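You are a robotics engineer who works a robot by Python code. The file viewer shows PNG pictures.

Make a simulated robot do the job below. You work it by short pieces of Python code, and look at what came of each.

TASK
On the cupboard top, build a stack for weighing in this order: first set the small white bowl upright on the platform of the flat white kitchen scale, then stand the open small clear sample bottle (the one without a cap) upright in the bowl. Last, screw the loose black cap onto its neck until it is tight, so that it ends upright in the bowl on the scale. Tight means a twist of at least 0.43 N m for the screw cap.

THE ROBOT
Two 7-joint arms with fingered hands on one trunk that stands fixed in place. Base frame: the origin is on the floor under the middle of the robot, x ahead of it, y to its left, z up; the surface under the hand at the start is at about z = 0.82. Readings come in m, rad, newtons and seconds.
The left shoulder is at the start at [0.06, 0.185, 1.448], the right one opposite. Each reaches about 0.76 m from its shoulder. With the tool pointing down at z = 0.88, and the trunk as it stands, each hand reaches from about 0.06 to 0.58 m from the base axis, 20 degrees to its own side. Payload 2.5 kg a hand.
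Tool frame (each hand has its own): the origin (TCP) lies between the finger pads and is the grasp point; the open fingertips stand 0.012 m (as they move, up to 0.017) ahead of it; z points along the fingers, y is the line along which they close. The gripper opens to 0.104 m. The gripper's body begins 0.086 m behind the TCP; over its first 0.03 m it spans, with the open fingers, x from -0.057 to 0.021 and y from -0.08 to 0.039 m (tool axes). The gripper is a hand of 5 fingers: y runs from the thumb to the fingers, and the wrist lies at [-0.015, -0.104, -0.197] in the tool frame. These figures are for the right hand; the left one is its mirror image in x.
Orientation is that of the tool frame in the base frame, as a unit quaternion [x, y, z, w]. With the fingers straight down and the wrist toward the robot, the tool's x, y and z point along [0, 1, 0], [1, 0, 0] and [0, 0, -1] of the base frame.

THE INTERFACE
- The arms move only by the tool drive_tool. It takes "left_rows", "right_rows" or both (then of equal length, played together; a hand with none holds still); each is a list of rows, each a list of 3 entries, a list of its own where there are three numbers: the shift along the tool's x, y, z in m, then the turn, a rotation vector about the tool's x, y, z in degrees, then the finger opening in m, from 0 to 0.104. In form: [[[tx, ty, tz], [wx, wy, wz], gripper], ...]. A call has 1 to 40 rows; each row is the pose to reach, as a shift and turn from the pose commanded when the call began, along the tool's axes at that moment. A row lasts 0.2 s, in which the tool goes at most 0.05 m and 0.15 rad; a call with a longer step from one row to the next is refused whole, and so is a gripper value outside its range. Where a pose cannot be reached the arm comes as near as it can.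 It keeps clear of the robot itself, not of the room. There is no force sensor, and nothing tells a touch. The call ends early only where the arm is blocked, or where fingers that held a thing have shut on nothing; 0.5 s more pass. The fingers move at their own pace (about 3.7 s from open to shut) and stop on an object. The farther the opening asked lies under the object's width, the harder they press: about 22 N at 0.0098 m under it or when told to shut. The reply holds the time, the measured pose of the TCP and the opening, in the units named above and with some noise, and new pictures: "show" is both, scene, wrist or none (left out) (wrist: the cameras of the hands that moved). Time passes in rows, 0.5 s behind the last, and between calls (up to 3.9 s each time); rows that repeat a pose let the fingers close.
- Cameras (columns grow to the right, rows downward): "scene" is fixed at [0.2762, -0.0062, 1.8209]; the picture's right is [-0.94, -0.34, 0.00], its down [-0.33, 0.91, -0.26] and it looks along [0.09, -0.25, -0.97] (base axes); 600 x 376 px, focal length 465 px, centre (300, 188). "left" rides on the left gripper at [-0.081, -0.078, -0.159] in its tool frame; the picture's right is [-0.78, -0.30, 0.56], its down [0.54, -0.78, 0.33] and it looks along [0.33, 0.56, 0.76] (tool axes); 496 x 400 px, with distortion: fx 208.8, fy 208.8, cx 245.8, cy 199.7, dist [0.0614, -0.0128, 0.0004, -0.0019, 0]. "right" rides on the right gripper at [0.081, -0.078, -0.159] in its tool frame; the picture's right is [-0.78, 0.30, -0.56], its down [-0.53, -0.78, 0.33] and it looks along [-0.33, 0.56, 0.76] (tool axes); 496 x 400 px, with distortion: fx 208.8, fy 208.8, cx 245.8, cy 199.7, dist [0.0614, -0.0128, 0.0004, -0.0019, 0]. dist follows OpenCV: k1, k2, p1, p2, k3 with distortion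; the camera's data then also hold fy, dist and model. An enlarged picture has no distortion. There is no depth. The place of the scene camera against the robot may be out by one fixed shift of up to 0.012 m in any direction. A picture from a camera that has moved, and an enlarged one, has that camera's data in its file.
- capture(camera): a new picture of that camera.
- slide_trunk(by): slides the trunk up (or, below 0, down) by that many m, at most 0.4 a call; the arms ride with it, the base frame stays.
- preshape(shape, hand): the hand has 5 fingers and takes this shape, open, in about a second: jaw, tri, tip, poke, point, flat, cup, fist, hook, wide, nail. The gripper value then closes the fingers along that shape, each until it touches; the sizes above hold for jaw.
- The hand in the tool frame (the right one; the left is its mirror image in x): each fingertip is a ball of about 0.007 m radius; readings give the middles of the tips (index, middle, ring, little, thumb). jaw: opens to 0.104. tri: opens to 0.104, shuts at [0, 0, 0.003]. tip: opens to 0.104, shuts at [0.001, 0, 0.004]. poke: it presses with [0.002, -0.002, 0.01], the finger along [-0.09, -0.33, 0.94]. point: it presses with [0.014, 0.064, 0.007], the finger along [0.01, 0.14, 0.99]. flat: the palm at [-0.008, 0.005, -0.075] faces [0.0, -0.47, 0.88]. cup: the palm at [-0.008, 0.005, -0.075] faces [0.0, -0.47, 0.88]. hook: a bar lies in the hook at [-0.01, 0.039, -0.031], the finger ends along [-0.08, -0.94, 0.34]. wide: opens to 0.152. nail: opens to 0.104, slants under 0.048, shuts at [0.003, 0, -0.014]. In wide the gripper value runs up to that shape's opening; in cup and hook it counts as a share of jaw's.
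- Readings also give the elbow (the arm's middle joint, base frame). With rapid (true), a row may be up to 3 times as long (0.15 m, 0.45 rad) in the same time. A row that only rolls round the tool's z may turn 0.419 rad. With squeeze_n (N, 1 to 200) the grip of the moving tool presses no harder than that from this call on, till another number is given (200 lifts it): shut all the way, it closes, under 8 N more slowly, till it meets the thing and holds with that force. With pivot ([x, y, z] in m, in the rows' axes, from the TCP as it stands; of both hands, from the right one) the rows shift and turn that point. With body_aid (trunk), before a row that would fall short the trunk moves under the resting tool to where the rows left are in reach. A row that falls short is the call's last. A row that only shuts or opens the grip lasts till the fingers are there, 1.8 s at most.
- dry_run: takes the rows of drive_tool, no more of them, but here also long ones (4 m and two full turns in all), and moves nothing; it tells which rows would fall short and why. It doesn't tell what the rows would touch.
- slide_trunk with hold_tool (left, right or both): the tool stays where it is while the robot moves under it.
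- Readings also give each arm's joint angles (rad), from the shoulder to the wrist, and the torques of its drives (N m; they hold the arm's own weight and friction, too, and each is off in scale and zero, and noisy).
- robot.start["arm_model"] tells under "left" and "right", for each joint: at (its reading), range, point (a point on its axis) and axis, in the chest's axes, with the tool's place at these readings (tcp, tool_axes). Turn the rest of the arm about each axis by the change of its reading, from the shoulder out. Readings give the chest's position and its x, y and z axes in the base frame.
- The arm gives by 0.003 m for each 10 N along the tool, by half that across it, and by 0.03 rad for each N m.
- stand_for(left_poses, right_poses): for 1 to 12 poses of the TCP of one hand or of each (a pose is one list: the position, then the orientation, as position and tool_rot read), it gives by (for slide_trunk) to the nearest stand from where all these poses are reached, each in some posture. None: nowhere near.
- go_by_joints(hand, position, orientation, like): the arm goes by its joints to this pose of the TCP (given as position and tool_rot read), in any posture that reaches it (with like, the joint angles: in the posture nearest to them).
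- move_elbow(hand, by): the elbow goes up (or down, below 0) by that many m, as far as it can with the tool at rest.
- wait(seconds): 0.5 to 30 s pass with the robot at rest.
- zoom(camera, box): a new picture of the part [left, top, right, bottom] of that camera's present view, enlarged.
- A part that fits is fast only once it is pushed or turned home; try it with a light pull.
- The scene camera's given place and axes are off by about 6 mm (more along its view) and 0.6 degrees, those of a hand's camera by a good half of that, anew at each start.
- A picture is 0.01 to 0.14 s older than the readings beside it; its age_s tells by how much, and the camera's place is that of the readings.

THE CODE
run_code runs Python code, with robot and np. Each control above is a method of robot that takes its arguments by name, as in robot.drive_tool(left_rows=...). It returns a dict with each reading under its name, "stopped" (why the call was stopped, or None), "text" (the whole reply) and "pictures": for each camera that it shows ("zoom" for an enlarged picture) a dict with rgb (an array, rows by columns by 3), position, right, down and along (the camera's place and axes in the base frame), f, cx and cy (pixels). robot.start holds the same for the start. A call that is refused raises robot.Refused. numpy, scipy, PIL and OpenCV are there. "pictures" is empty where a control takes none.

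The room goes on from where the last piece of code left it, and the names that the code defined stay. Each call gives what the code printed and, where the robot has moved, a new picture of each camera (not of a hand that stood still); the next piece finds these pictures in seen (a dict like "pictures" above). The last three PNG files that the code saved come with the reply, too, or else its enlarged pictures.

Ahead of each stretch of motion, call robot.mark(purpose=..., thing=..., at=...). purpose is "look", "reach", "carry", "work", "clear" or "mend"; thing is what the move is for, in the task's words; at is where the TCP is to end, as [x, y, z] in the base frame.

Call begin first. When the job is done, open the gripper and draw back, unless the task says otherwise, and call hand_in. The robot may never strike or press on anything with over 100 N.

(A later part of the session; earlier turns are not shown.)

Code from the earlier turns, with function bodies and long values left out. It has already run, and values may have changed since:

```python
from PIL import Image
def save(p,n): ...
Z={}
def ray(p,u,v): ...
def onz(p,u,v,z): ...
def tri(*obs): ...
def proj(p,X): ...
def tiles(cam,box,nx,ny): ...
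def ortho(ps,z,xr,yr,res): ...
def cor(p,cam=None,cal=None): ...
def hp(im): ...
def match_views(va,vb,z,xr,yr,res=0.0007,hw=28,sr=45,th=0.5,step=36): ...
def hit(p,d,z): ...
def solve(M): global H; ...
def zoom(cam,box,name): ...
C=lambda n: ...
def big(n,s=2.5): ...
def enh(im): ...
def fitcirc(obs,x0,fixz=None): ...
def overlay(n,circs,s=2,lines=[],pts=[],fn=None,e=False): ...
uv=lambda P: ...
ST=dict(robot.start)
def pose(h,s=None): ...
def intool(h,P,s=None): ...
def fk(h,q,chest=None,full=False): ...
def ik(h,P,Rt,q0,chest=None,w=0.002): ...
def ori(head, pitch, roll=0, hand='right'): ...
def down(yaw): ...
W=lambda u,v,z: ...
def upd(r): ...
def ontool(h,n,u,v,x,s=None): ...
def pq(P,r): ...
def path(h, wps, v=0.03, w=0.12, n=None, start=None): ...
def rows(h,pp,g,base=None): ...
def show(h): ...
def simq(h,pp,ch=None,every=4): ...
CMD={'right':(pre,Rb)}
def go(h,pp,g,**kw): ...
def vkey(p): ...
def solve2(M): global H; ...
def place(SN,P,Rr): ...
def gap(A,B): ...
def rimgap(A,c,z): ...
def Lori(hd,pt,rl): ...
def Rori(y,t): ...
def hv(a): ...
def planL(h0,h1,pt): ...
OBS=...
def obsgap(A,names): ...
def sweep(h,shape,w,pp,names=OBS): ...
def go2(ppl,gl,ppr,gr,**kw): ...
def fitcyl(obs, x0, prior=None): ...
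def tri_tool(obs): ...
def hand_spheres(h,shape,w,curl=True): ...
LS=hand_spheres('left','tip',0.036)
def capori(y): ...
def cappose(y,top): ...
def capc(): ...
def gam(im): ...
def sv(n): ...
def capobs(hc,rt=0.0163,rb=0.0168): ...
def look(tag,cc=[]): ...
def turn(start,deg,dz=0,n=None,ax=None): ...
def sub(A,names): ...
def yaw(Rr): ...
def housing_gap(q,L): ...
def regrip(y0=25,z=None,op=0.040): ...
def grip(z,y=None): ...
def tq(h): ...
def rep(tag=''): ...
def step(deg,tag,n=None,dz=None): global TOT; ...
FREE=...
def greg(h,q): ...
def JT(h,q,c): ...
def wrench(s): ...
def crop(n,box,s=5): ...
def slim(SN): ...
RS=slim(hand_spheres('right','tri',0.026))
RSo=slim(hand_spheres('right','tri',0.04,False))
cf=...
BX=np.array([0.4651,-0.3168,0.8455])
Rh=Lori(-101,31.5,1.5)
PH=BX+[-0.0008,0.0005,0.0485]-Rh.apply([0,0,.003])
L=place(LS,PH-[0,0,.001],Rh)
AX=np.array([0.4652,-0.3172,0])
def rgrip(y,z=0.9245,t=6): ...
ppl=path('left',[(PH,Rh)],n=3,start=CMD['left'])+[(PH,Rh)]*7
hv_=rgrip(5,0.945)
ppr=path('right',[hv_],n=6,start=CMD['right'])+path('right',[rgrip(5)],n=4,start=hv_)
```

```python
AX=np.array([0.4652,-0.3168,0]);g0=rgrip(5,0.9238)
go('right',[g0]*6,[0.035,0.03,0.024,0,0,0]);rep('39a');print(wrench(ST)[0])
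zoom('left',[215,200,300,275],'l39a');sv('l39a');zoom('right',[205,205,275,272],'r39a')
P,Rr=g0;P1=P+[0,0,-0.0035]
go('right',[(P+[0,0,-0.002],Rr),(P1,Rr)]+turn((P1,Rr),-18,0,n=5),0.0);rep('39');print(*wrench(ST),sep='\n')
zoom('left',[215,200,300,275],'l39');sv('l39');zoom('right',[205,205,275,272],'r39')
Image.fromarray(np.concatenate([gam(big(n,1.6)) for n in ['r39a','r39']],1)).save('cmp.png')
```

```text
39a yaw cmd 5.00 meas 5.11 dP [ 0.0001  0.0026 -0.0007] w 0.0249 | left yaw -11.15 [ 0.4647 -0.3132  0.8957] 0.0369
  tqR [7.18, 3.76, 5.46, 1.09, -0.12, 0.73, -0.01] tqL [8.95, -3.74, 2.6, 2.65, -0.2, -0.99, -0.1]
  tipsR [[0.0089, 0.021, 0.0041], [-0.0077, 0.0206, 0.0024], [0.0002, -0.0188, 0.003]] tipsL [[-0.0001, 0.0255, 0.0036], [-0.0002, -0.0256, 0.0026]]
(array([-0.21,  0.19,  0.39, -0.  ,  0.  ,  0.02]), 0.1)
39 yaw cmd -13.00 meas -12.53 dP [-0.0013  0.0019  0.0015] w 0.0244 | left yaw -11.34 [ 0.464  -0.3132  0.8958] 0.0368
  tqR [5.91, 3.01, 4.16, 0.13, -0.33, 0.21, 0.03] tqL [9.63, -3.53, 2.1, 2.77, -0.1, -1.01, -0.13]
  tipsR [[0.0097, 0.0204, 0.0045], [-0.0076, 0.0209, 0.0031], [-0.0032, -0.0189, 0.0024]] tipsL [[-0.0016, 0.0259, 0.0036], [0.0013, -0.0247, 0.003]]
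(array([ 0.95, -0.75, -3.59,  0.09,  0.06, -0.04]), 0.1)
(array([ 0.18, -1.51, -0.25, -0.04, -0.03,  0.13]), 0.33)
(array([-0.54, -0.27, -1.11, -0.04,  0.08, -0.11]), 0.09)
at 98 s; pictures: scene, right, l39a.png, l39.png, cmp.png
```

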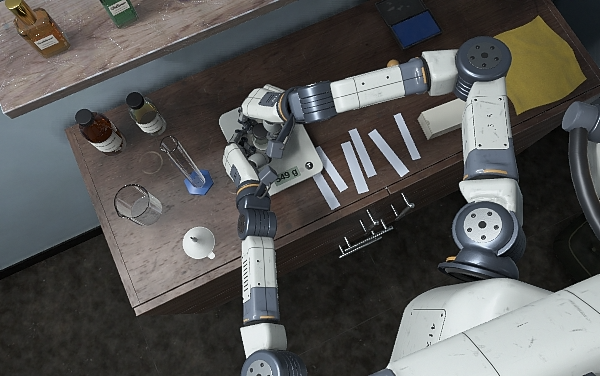

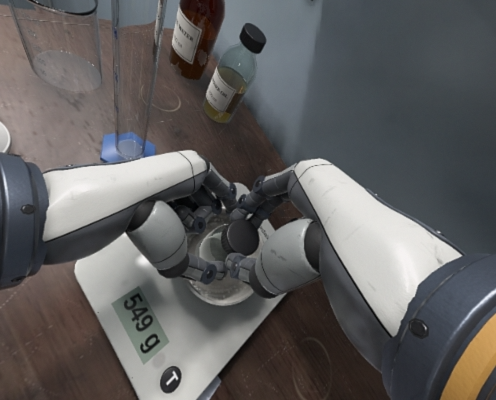

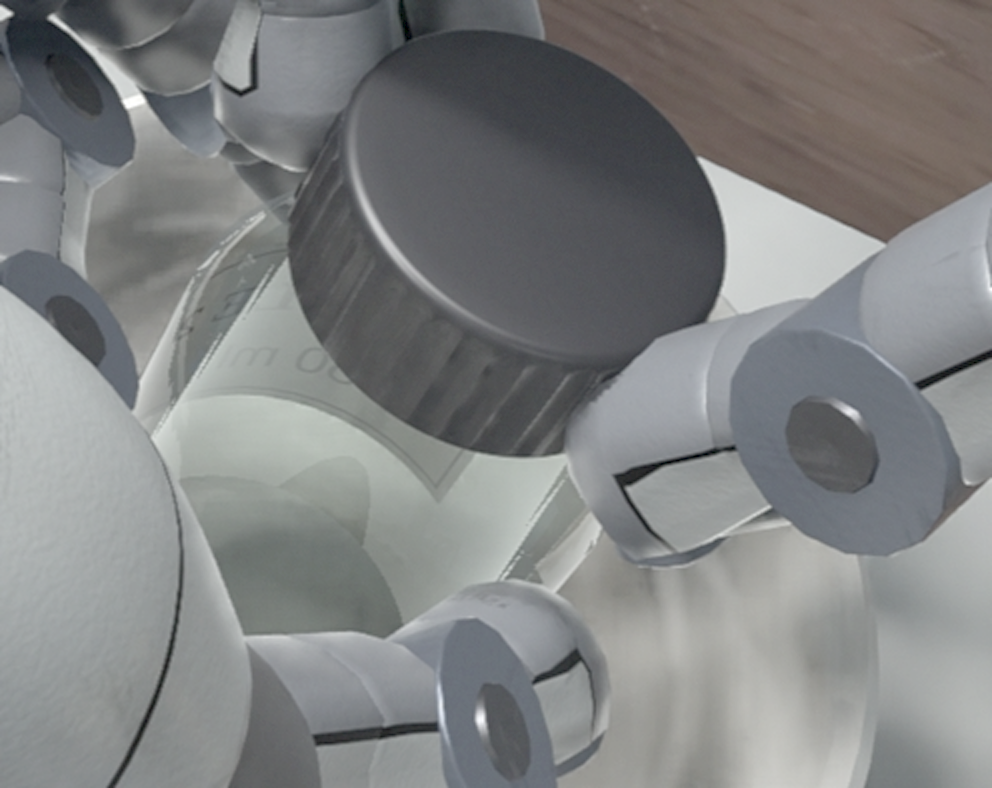

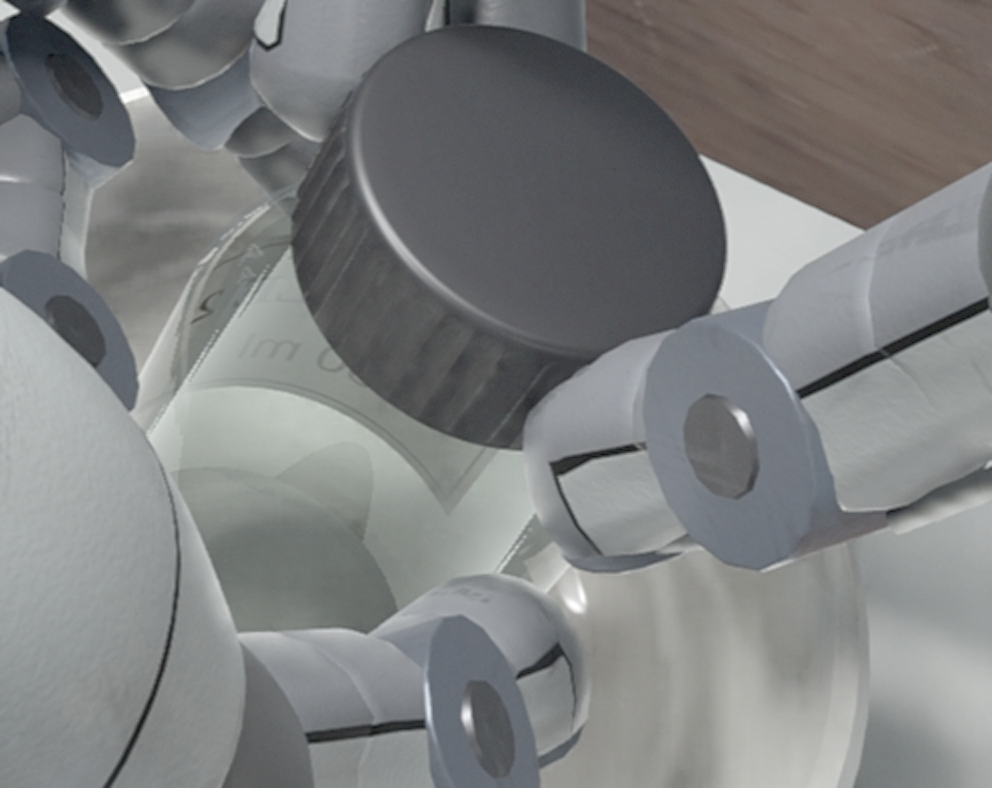

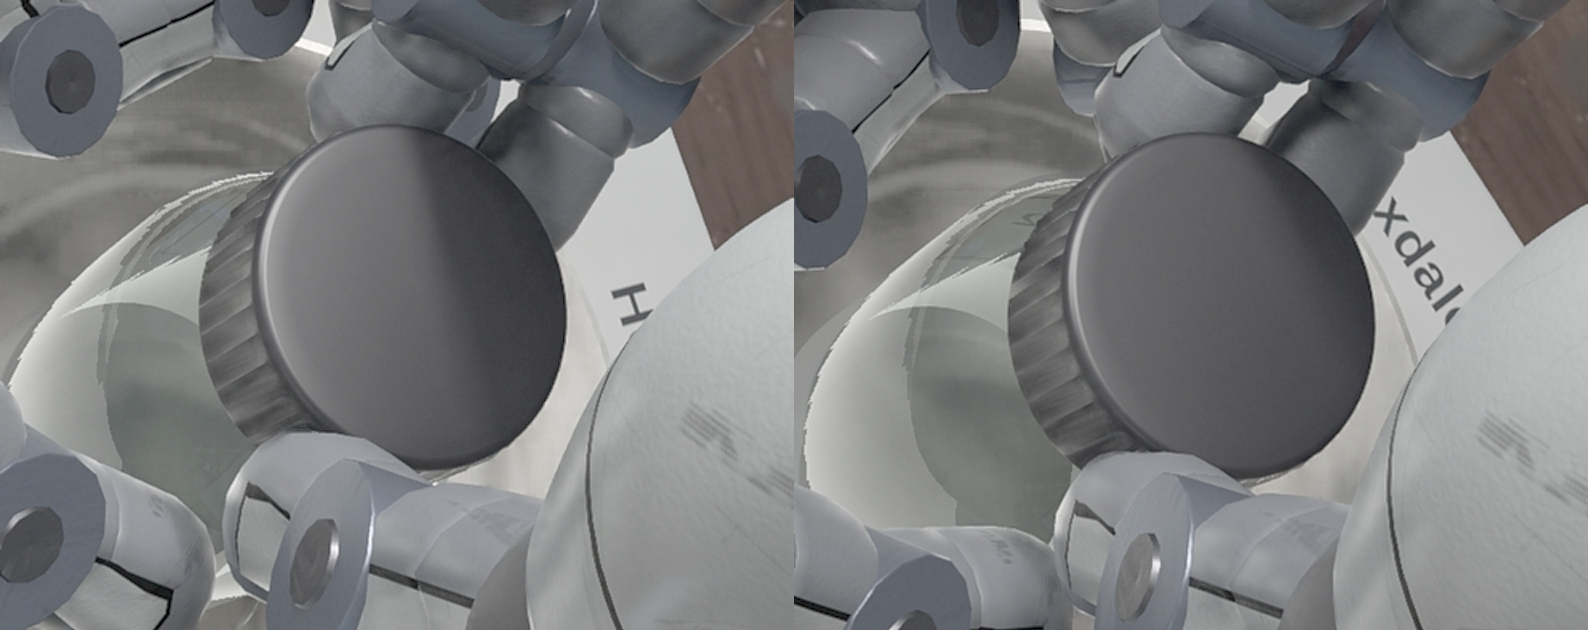

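```python
def wind(deg,tag,dz=0):
    go('right',turn(CMD['right'],-deg,dz,n=3),0.0);rep(tag);print(*wrench(ST),sep='\n')
    zoom('left',[215,200,300,275],'l'+tag);sv('l'+tag);zoom('right',[205,205,275,272],'r'+tag);sv('r'+tag)
wind(8,'40',-0.001)
```

```text
40 yaw cmd -21.00 meas -19.99 dP [-0.0017  0.002   0.0021] w 0.0247 | left yaw -11.73 [ 0.4642 -0.3137  0.8959] 0.0347
  tqR [4.8, 3.75, 3.53, 0.18, -0.35, -0.04, 0.13] tqL [9.73, -3.12, 2.22, 2.22, -0.07, -0.81, -0.09]
  tipsR [[0.0097, 0.0204, 0.0045], [-0.0088, 0.0214, 0.0031], [-0.0016, -0.0178, 0.0026]] tipsL [[-0.0001, 0.0254, 0.0037], [0.0031, -0.0222, 0.0016]]
(array([ 0.27, -1.19, -4.94,  0.13, -0.07, -0.14]), 0.09)
(array([-1.29, -0.63,  0.49, -0.05, -0.06,  0.1 ]), 0.33)
(array([-1.51, -0.28, -1.3 , -0.07,  0.05, -0.25]), 0.09)
at 99 s; pictures: scene, right, l40.png, r40.png
```

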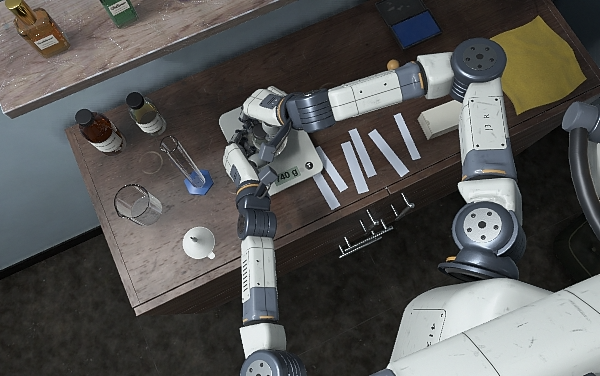

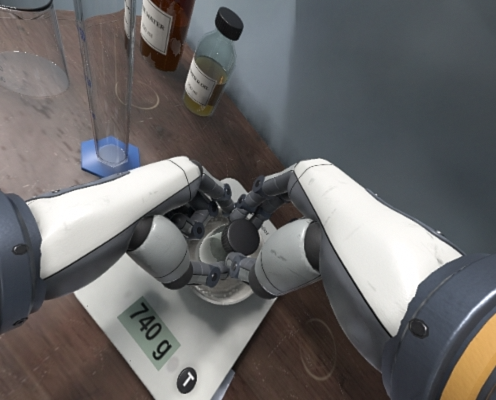

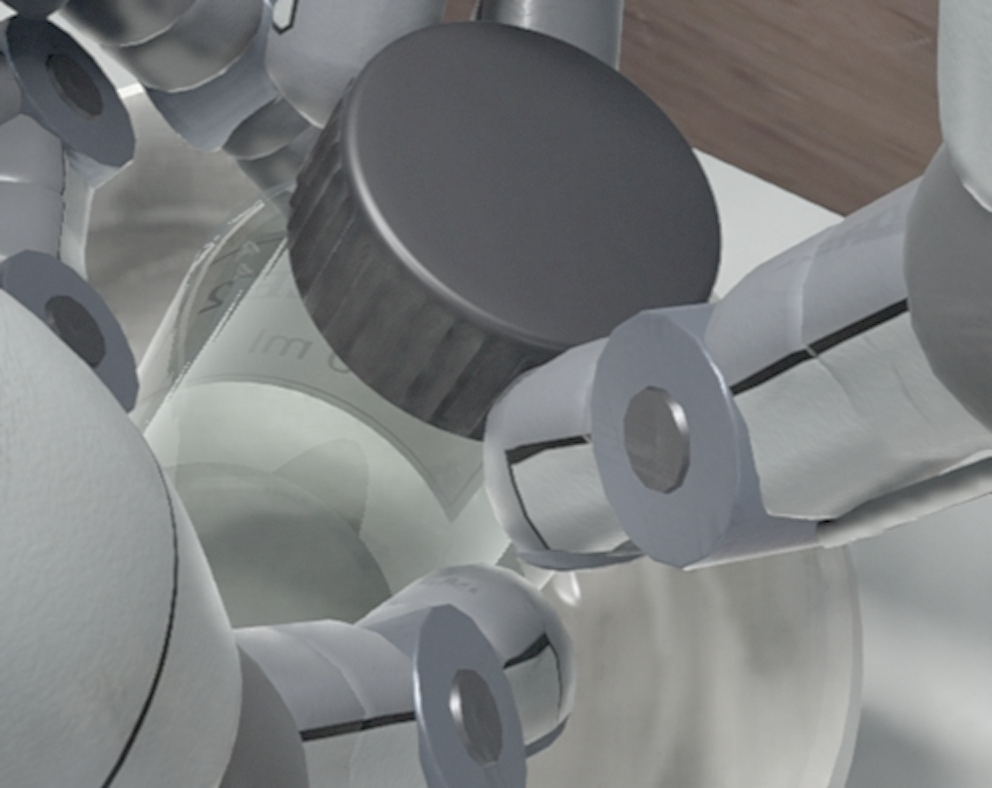

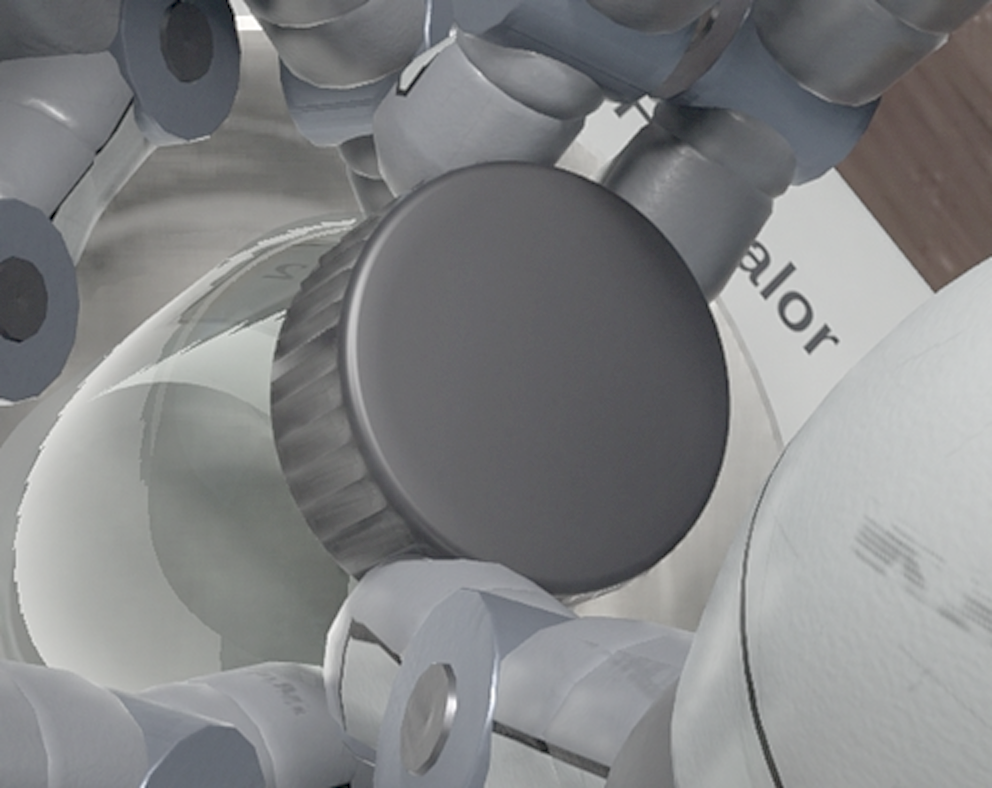

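```python
wind(8,'41',-0.0005)
```

```text
41 yaw cmd -29.00 meas -28.05 dP [0.0001 0.0025 0.0017] w 0.0247 | left yaw -12.00 [ 0.4635 -0.3138  0.8957] 0.0347
  tqR [5.87, 2.71, 3.48, -0.09, -0.49, -0.15, 0.4] tqL [9.18, -3.81, 1.84, 2.1, -0.03, -0.74, 0.01]
  tipsR [[0.0086, 0.0199, 0.0043], [-0.0088, 0.0214, 0.0031], [-0.0032, -0.0197, 0.002]] tipsL [[-0.0001, 0.0254, 0.0037], [0.0031, -0.0222, 0.0016]]
(array([ 2.18, -0.27, -5.74, -0.05,  0.01, -0.56]), 0.09)
(array([-1.69,  2.21,  1.99,  0.03, -0.06, -0.1 ]), 0.33)
(array([-0.24,  0.76, -1.57, -0.21,  0.06, -0.65]), 0.08)
at 100 s; pictures: scene, right, l41.png, r41.png
```

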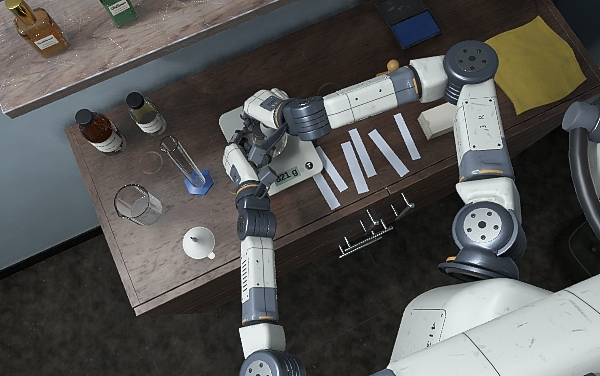

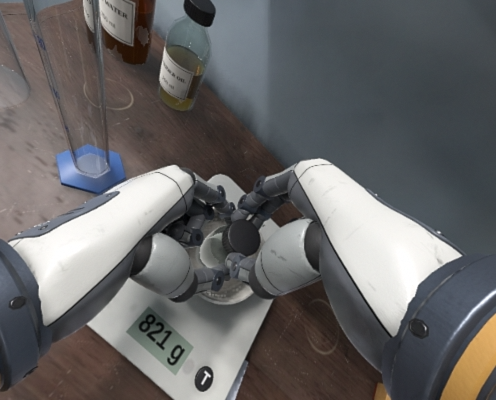

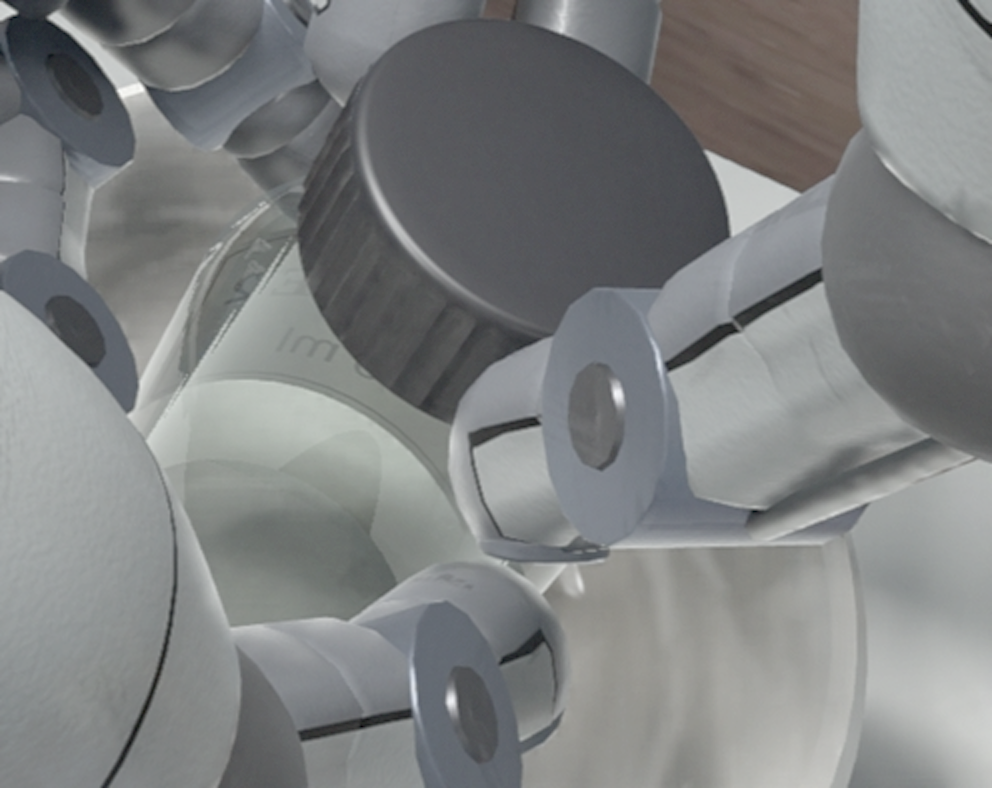

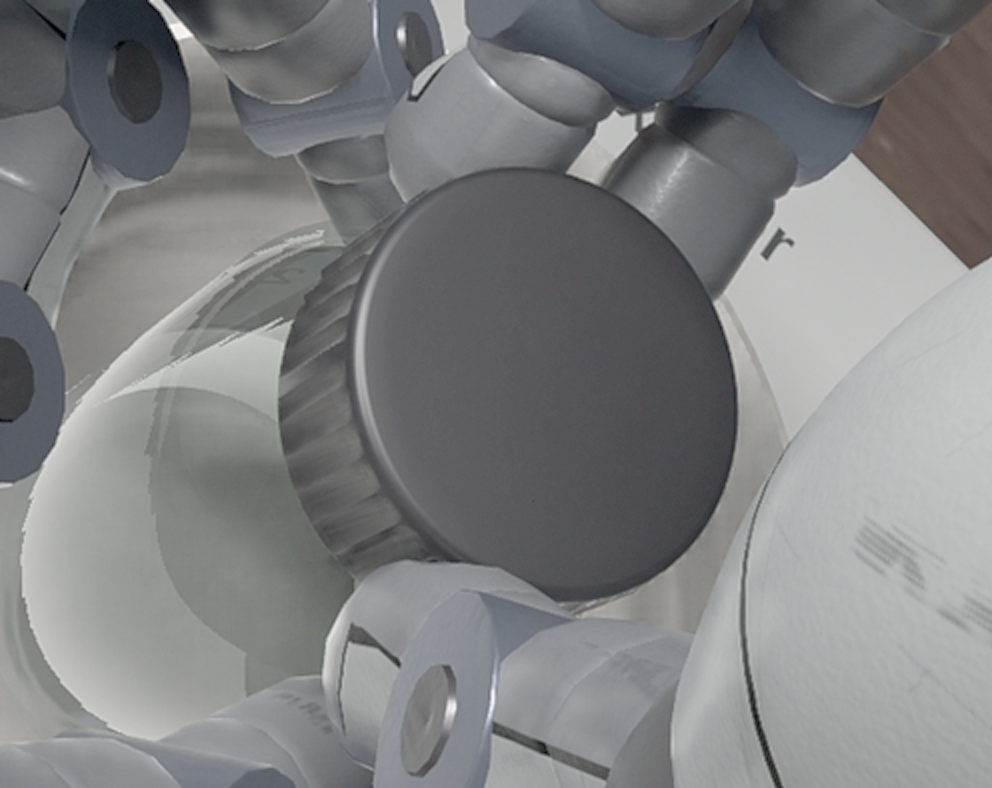

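```python
for i in range(2):
    upd(robot.wait(seconds=0.5));rep('w41');print(*wrench(ST),sep='\n')
print(ST['right_joint angles'],ST['left_joint angles'])
```

```text
w41 yaw cmd -29.00 meas -28.05 dP [0.0001 0.0023 0.0016] w 0.0248 | left yaw -12.00 [ 0.4635 -0.314   0.8957] 0.0347
  tqR [5.49, 3.07, 3.75, 0.18, -0.4, 0.0, 0.34] tqL [8.55, -3.5, 2.24, 2.31, 0.0, -0.79, 0.05]
  tipsR [[0.0086, 0.0199, 0.0043], [-0.0088, 0.0214, 0.0031], [-0.0014, -0.019, 0.0015]] tipsL [[-0.0001, 0.0254, 0.0037], [0.0031, -0.0222, 0.0016]]
(array([ 1.49, -0.29, -5.01,  0.07, -0.03, -0.39]), 0.09)
(array([ 0.08, -0.17,  0.89,  0.04, -0.03, -0.33]), 0.33)
(array([-0.76,  0.65, -1.18, -0.08,  0.01, -0.48]), 0.08)
w41 yaw cmd -29.00 meas -28.05 dP [0.0002 0.0023 0.0014] w 0.025 | left yaw -12.00 [ 0.4636 -0.3139  0.8956] 0.0349
  tqR [5.5, 3.26, 3.77, 0.13, -0.45, 0.06, 0.38] tqL [9.14, -3.46, 2.1, 2.63, 0.07, -0.85, 0.08]
  tipsR [[0.0086, 0.0199, 0.0043], [-0.0088, 0.0214, 0.0031], [0.0003, -0.0182, 0.0011]] tipsL [[-0.0001, 0.0254, 0.0037], [0.0031, -0.0222, 0.0016]]
(array([ 1.86, -0.44, -5.19,  0.1 , -0.06, -0.4 ]), 0.09)
(array([ 1.35, -1.73, -0.09, -0.  , -0.06, -0.39]), 0.33)
(array([-0.34,  0.51, -1.38, -0.05, -0.02, -0.49]), 0.08)
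[0.984, 1.302, -1.173, 1.988, 0.763, -1.166, 1.346] [0.998, -0.227, -1.517, 0.885, -2.576, 0.236, -1.464]
at 101 s; pictures: scene
```

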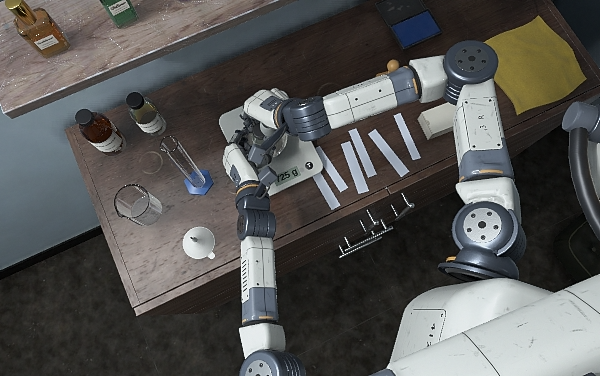

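```python
wind(7,'42',-0.0012)
Image.fromarray(np.concatenate([crop(n,(200,180,480,600),4) for n in ['r39a','r40','r41','r42']],1)).save('cmp2.png')
```

```text
42 yaw cmd -36.00 meas -35.94 dP [ 0.0035 -0.0003  0.0025] w 0.015 | left yaw -11.66 [ 0.4624 -0.3151  0.8948] 0.0334
  tqR [4.3, 2.62, 2.27, 1.69, 0.74, -0.88, -0.21] tqL [11.86, -1.78, 4.37, 1.08, -0.25, -0.87, 0.22]
  tipsR [[0.0077, 0.0093, 0.0023], [-0.0091, 0.0131, 0.0017], [0.0141, 0.0064, -0.005]] tipsL [[-0.0014, 0.0202, 0.0037], [-0.0018, -0.0289, 0.0045]]
(array([-7.34,  1.07, -3.15,  0.  ,  0.12, -0.03]), 0.09)
(array([-6.36,  0.26, -2.01, -0.07,  0.08, -0.29]), 0.33)
(array([-8.17,  1.46, -2.11, -0.06,  0.07, -0.06]), 0.08)
at 102 s; pictures: scene, right, l42.png, r42.png
```

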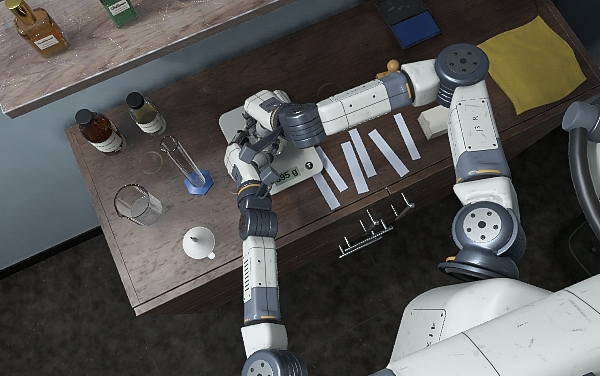

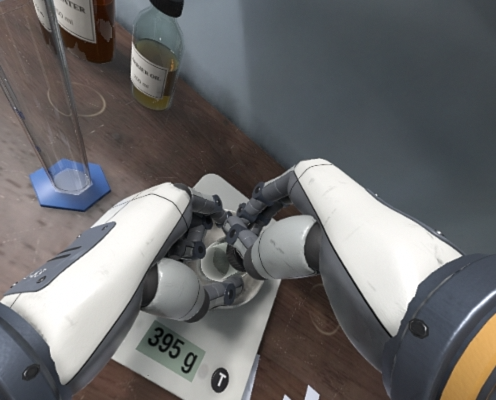

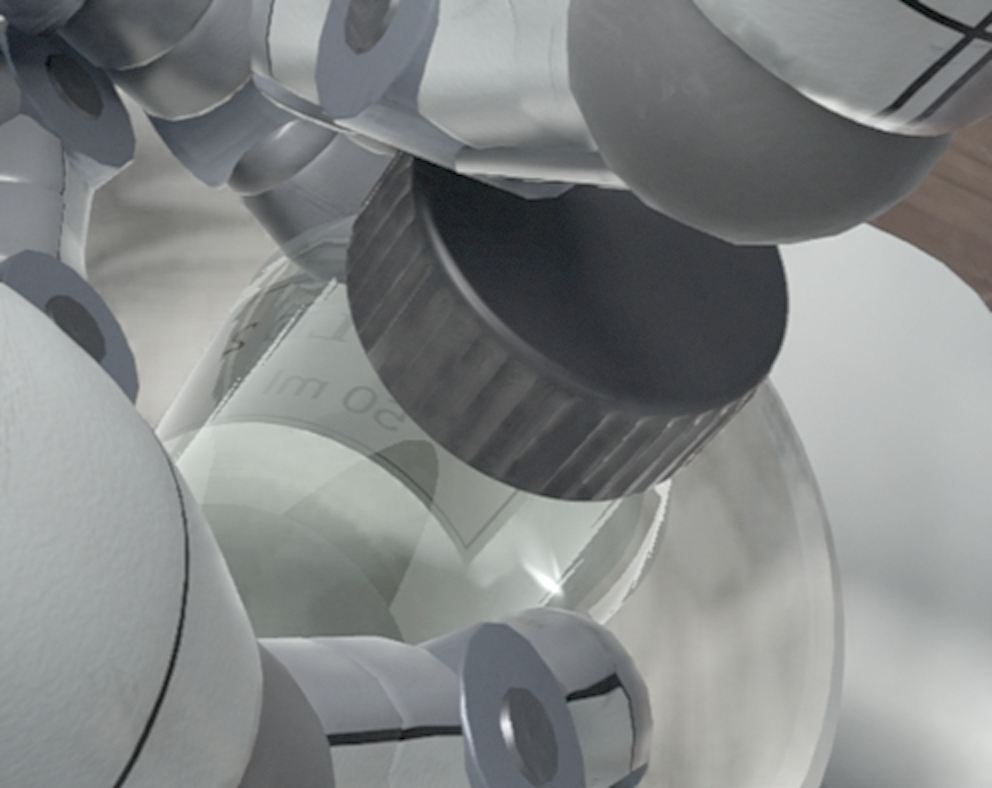

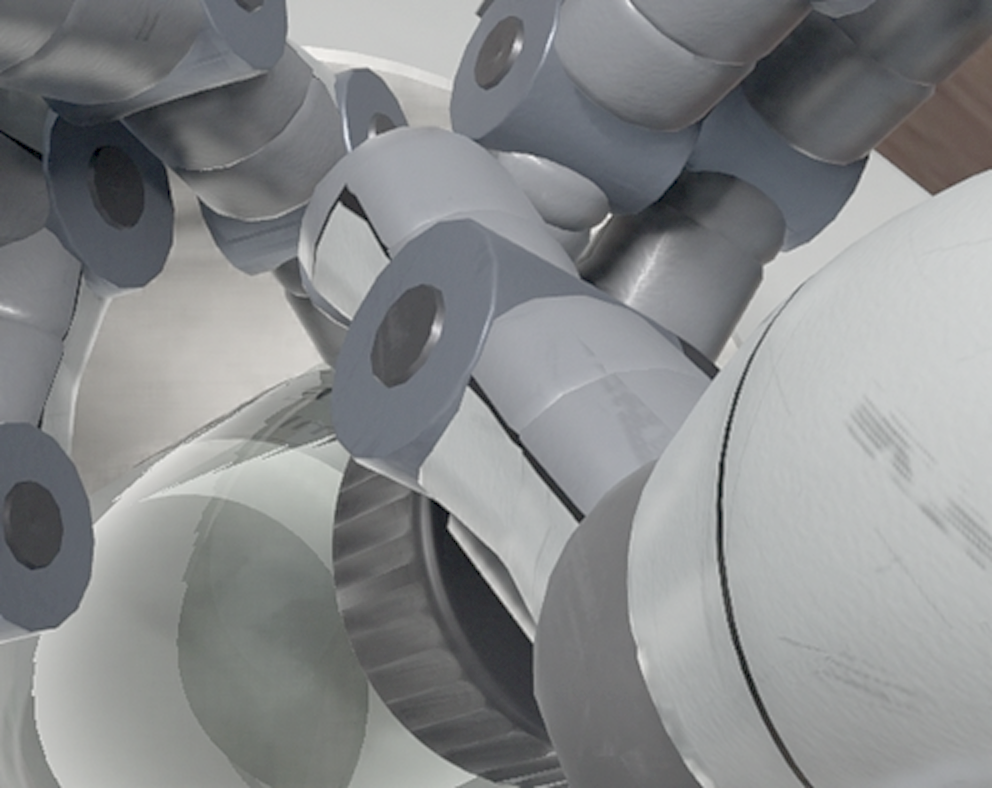

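```python
P,Rr=CMD['right'];yv=Rr.apply([0,1,0])
ppr=[(P+0.005*yv+[0,0,0.005],Rr),(P+0.010*yv+[0,0,0.014],Rr),(P+0.012*yv+[0,0,0.025],Rr),(P+0.013*yv+[0,0,0.038],Rr)]
END=(np.array([0.40,-0.45,0.975]),down(-12))
ppr+=path('right',[END],v=0.025,start=ppr[-1])
L=place(LS,*pose('left'));print([round(gap(place(RS,*p),L)[0],4) for p in ppr],sweep('right','tri',0.04,ppr,['cyl']))
robot.mark(purpose='clear',thing='black screw cap',at=END[0].tolist())
go('right',ppr,[0.018,0.018,0.018,0.03]+[0.07]*(len(ppr)-4));rep('43');print(wrench(ST)[0])
zoom('scene',[235,108,305,190],'s43');overlay('s43',[[BX[0],BX[1],0.925,0.0163],[BX[0],BX[1],0.8465,0.0205],[0.4615,-0.3209,0.881,0.05]])
zoom('left',[205,175,305,290],'l43');sv('l43')
u,v=proj(cor(dict(robot.capture(camera='right')['pictures']['right'],cam='right')),np.array([0.463,-0.319,0.885]))[0]
zoom('right',[max(u-70,0),max(v-60,0),u+70,v+60],'r43');sv('r43')
```

```text
[np.float64(0.0048), np.float64(0.0122), np.float64(0.0212), np.float64(0.0316), np.float64(0.037), np.float64(0.0479), np.float64(0.0637), np.float64(0.0788), np.float64(0.0979), np.float64(0.1202), np.float64(0.1336), np.float64(0.1401)] {'cyl': 0.1}
43 yaw cmd -12.00 meas -11.86 dP [-0.0018 -0.0001 -0.0014] w 0.0694 | left yaw -11.24 [ 0.465  -0.3138  0.8954] 0.0333
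  tqR [4.39, 4.5, 5.29, -0.09, -0.14, 0.59, -0.03] tqL [9.15, -3.87, 2.62, 2.75, -0.18, -0.87, -0.11]
  tipsR [[0.0096, 0.041, 0.0036], [-0.0091, 0.0421, 0.0039], [-0.0008, -0.0427, 0.0032]] tipsL [[-0.0002, 0.0237, 0.0045], [-0.0001, -0.0259, 0.0033]]
(array([-0.89, -0.1 ,  0.58,  0.04, -0.01,  0.01]), 0.13)
at 105 s; pictures: scene, right, left, s43.png, l43.png, r43.png
```

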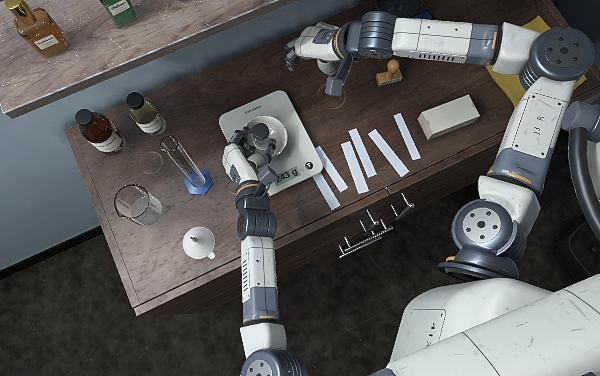

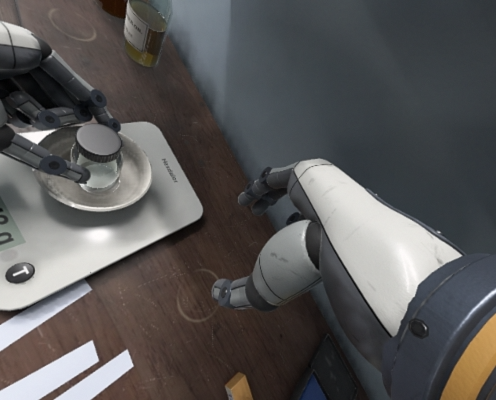

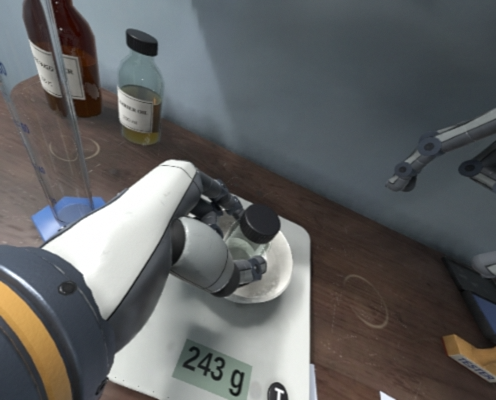

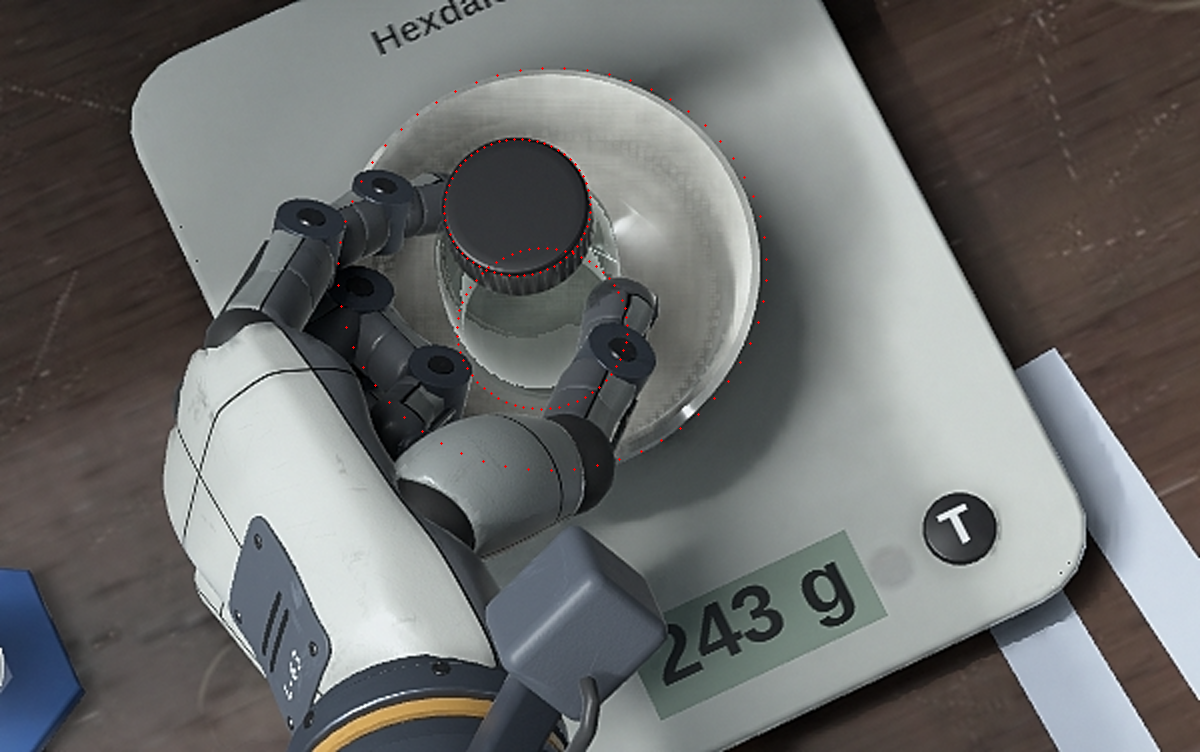

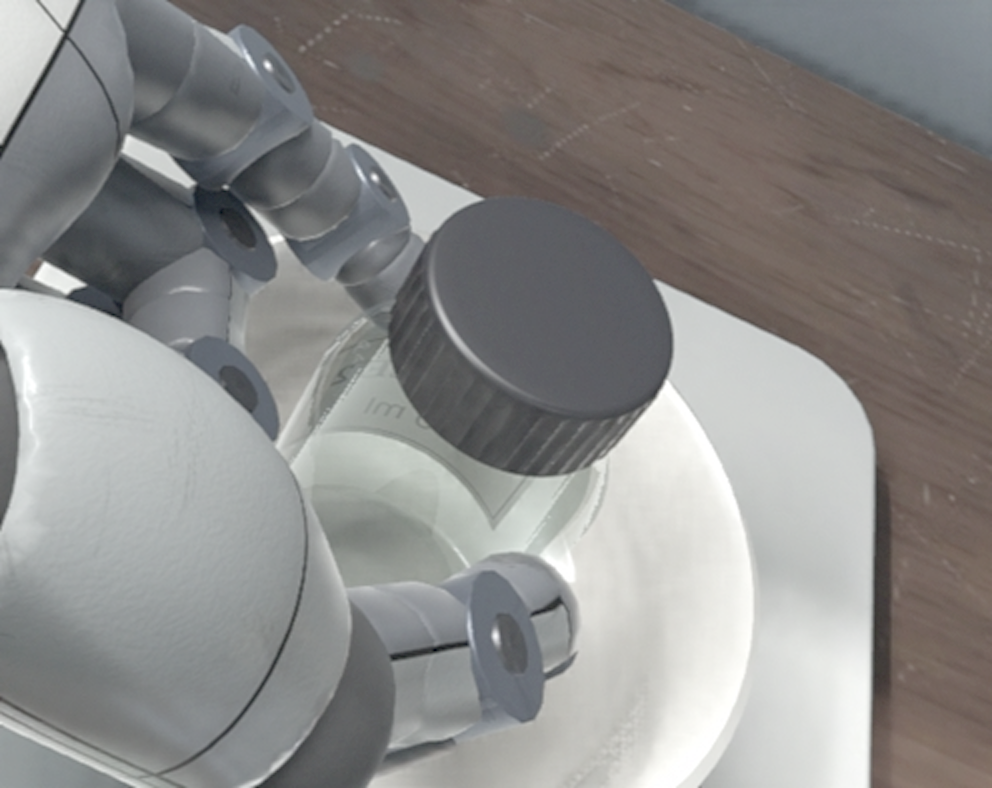

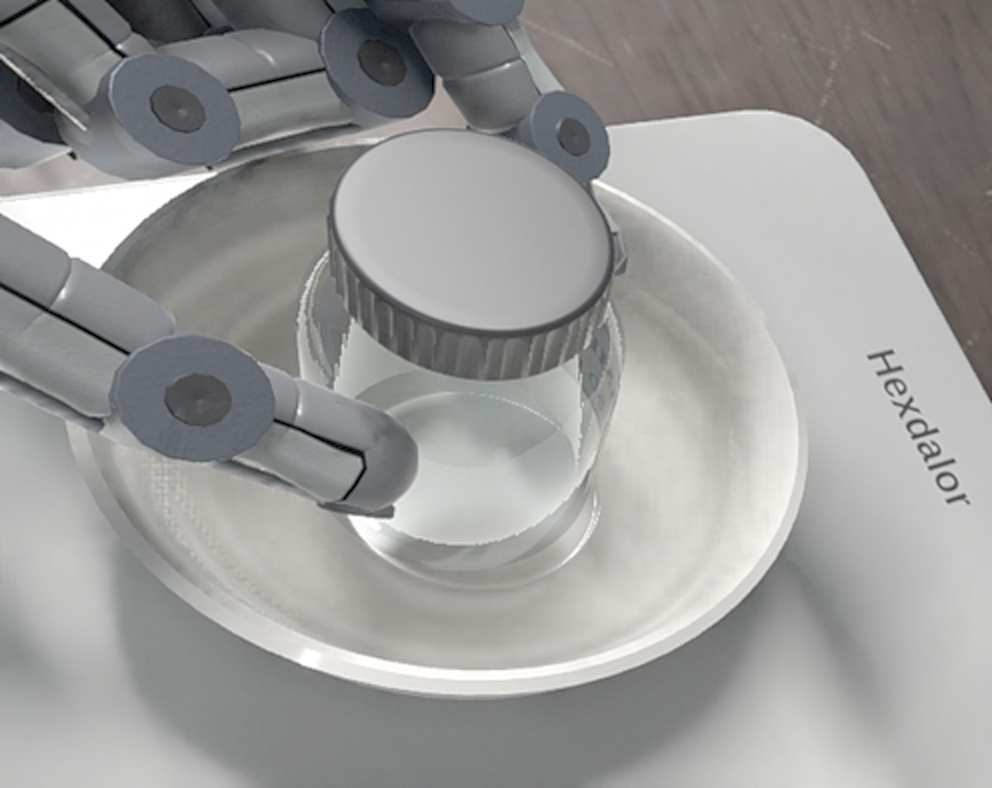

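```python
P,Rr=CMD['left'];bk=-hv(-101)
END=(P+0.15*bk+np.array([-0.03,0,0.075]),Lori(-101,38,0))
pp=[(P,Rr)]*3+[(P+[0,0,0.001],Rr)]*2+path('left',[(P+0.02*bk+[0,0,0.018],Rr),(P+0.06*bk+[0,0,0.04],Rr),END],v=0.02,start=(P+[0,0,0.001],Rr))
OBS['bottle']=(BX[0],BX[1],0.0207,0.90);OBS['cap']=(BX[0],BX[1],0.017,0.926)
print(sweep('left','tip',0.058,pp[6:],['cyl','funnel','bottle','cap']))
g=[0.034,0.04,0.046,0.052,0.056]+[0.06]*4+[0.07]*(len(pp)-9)
d=robot.dry_run(left_rows=rows('left',pp,g,CMD['left']))['text'].split('\n')[0];print(d)
if 'every row' in d:
    robot.mark(purpose='clear',thing='small clear sample bottle',at=END[0].tolist())
    go('left',pp,g);show('left')
    zoom('scene',[205,80,335,205],'s44');overlay('s44',[[BX[0],BX[1],0.925,0.0163],[BX[0],BX[1],0.8465,0.0205]])
    zoom('right',[max(u-70,0),max(v-60,0),u+70,v+60],'r44');sv('r44')
    u2,v2=proj(cor(dict(robot.capture(camera='left')['pictures']['left'],cam='left')),np.array([0.463,-0.319,0.885]))[0]
    zoom('left',[u2-55,v2-45,u2+55,v2+45],'l44');overlay('l44',[],lines=[[[BX[0],BX[1],0.8465],[BX[0],BX[1],0.94]]])
```

```text
{'cyl': 0.021, 'funnel': 0.076, 'bottle': 0.012, 'cap': 0.014}
every row is in reach
left [ 0.4628 -0.1673  0.9704] z [-0.1505 -0.7741 -0.6149] w 0.0684 
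 q [1.19, 0.353, -1.484, 1.653, -2.407, 0.564, -1.456] 
 tq [9.59, -0.24, 4.48, 2.11, -0.37, -0.86, -0.01] elbow [0.303, 0.2576, 1.0897] chest [-0.0002, 0.0003, 1.187] 
 tips [[0.0004, 0.0411, 0.0043], [0.0093, -0.0038, -0.0466], [0.0251, -0.0068, -0.0551], [0.036, -0.008, -0.0621], [0.0022, -0.0428, 0.0029]]
at 109 s; pictures: scene, left, s44.png, r44.png, l44.png
```

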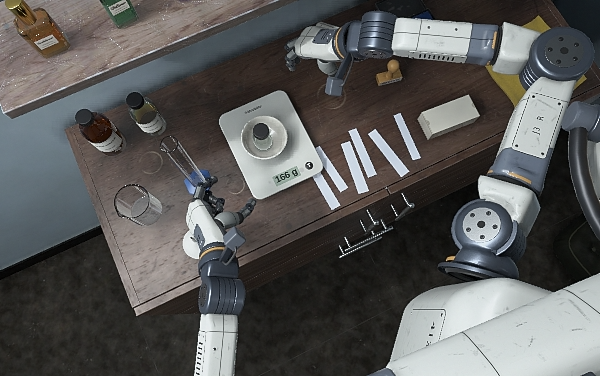

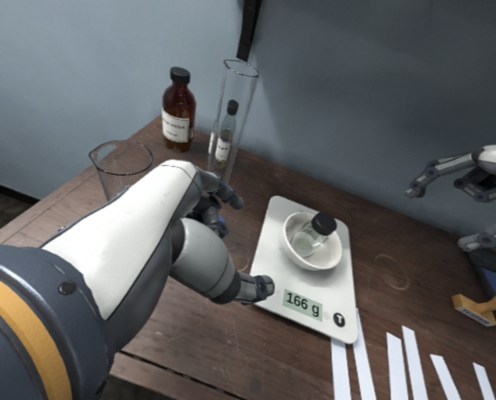

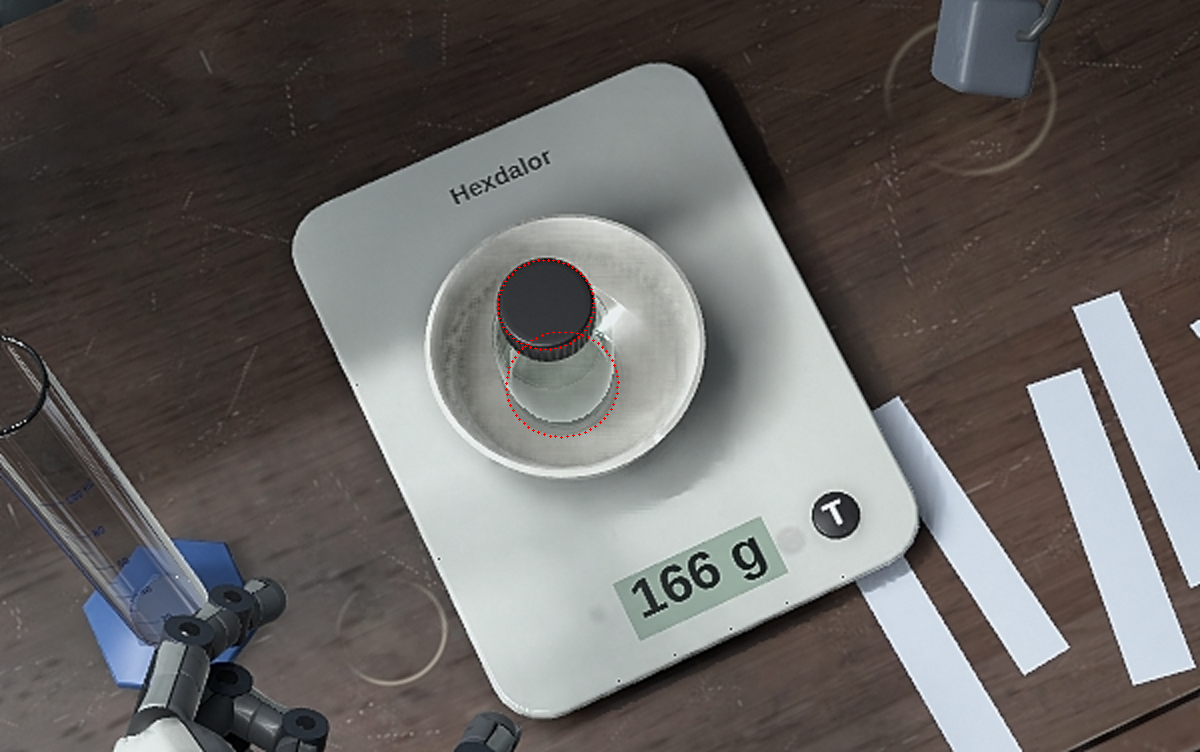

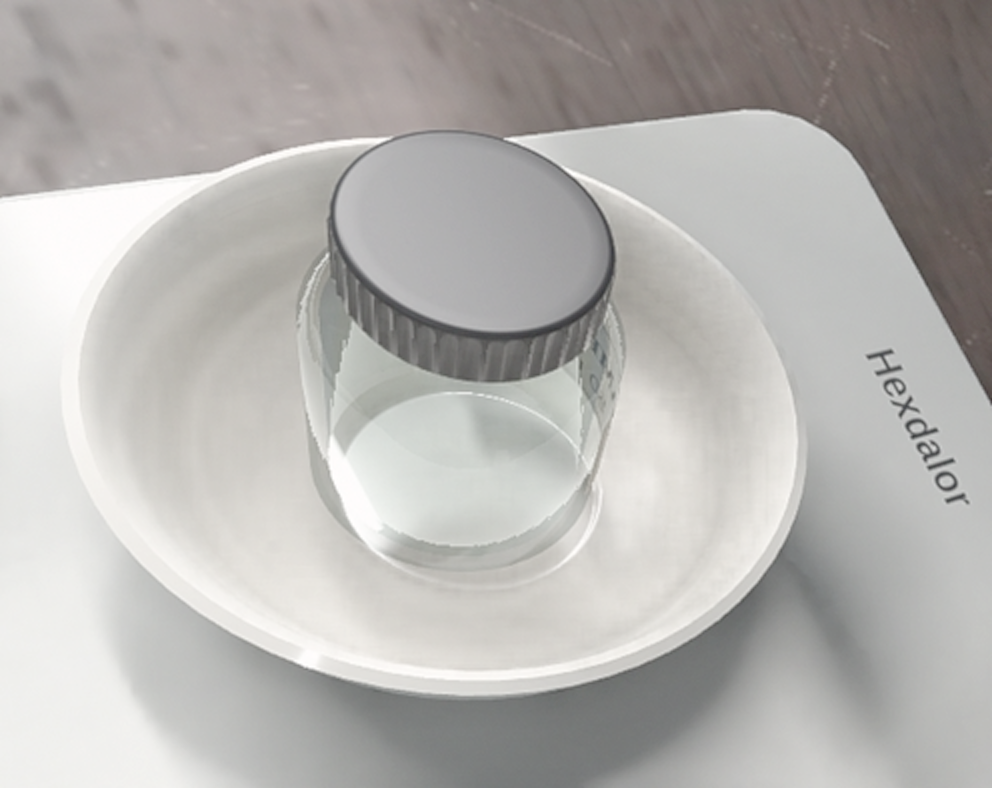

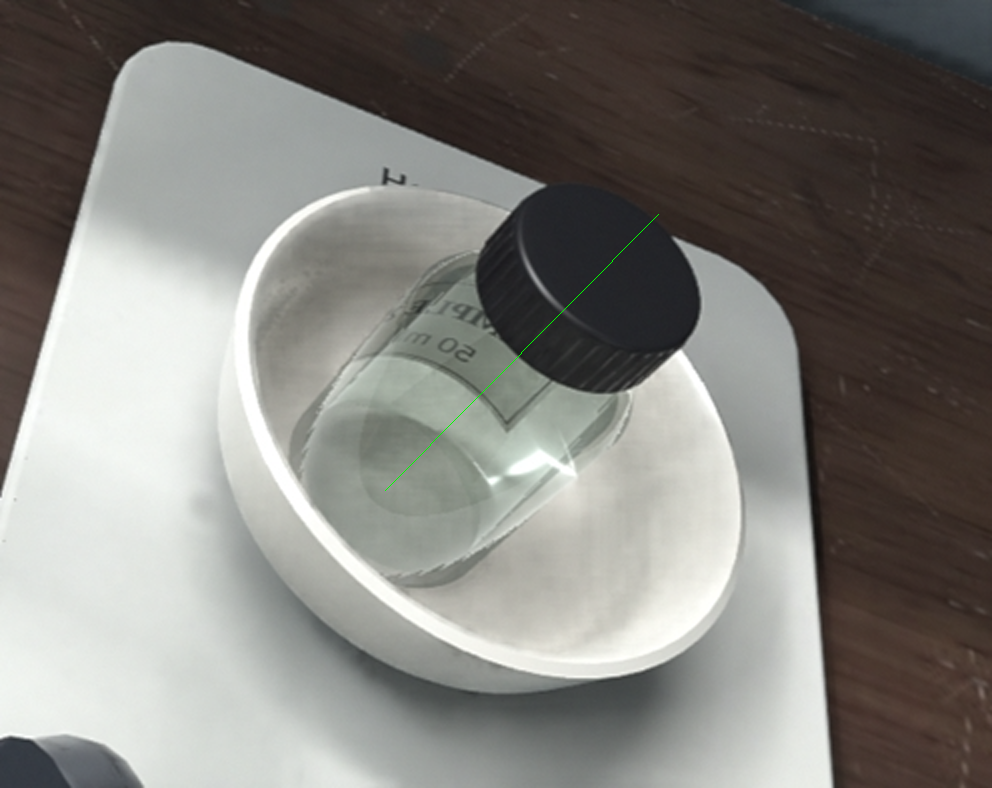

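Request:
hand_in()

```text
Handed in.
```

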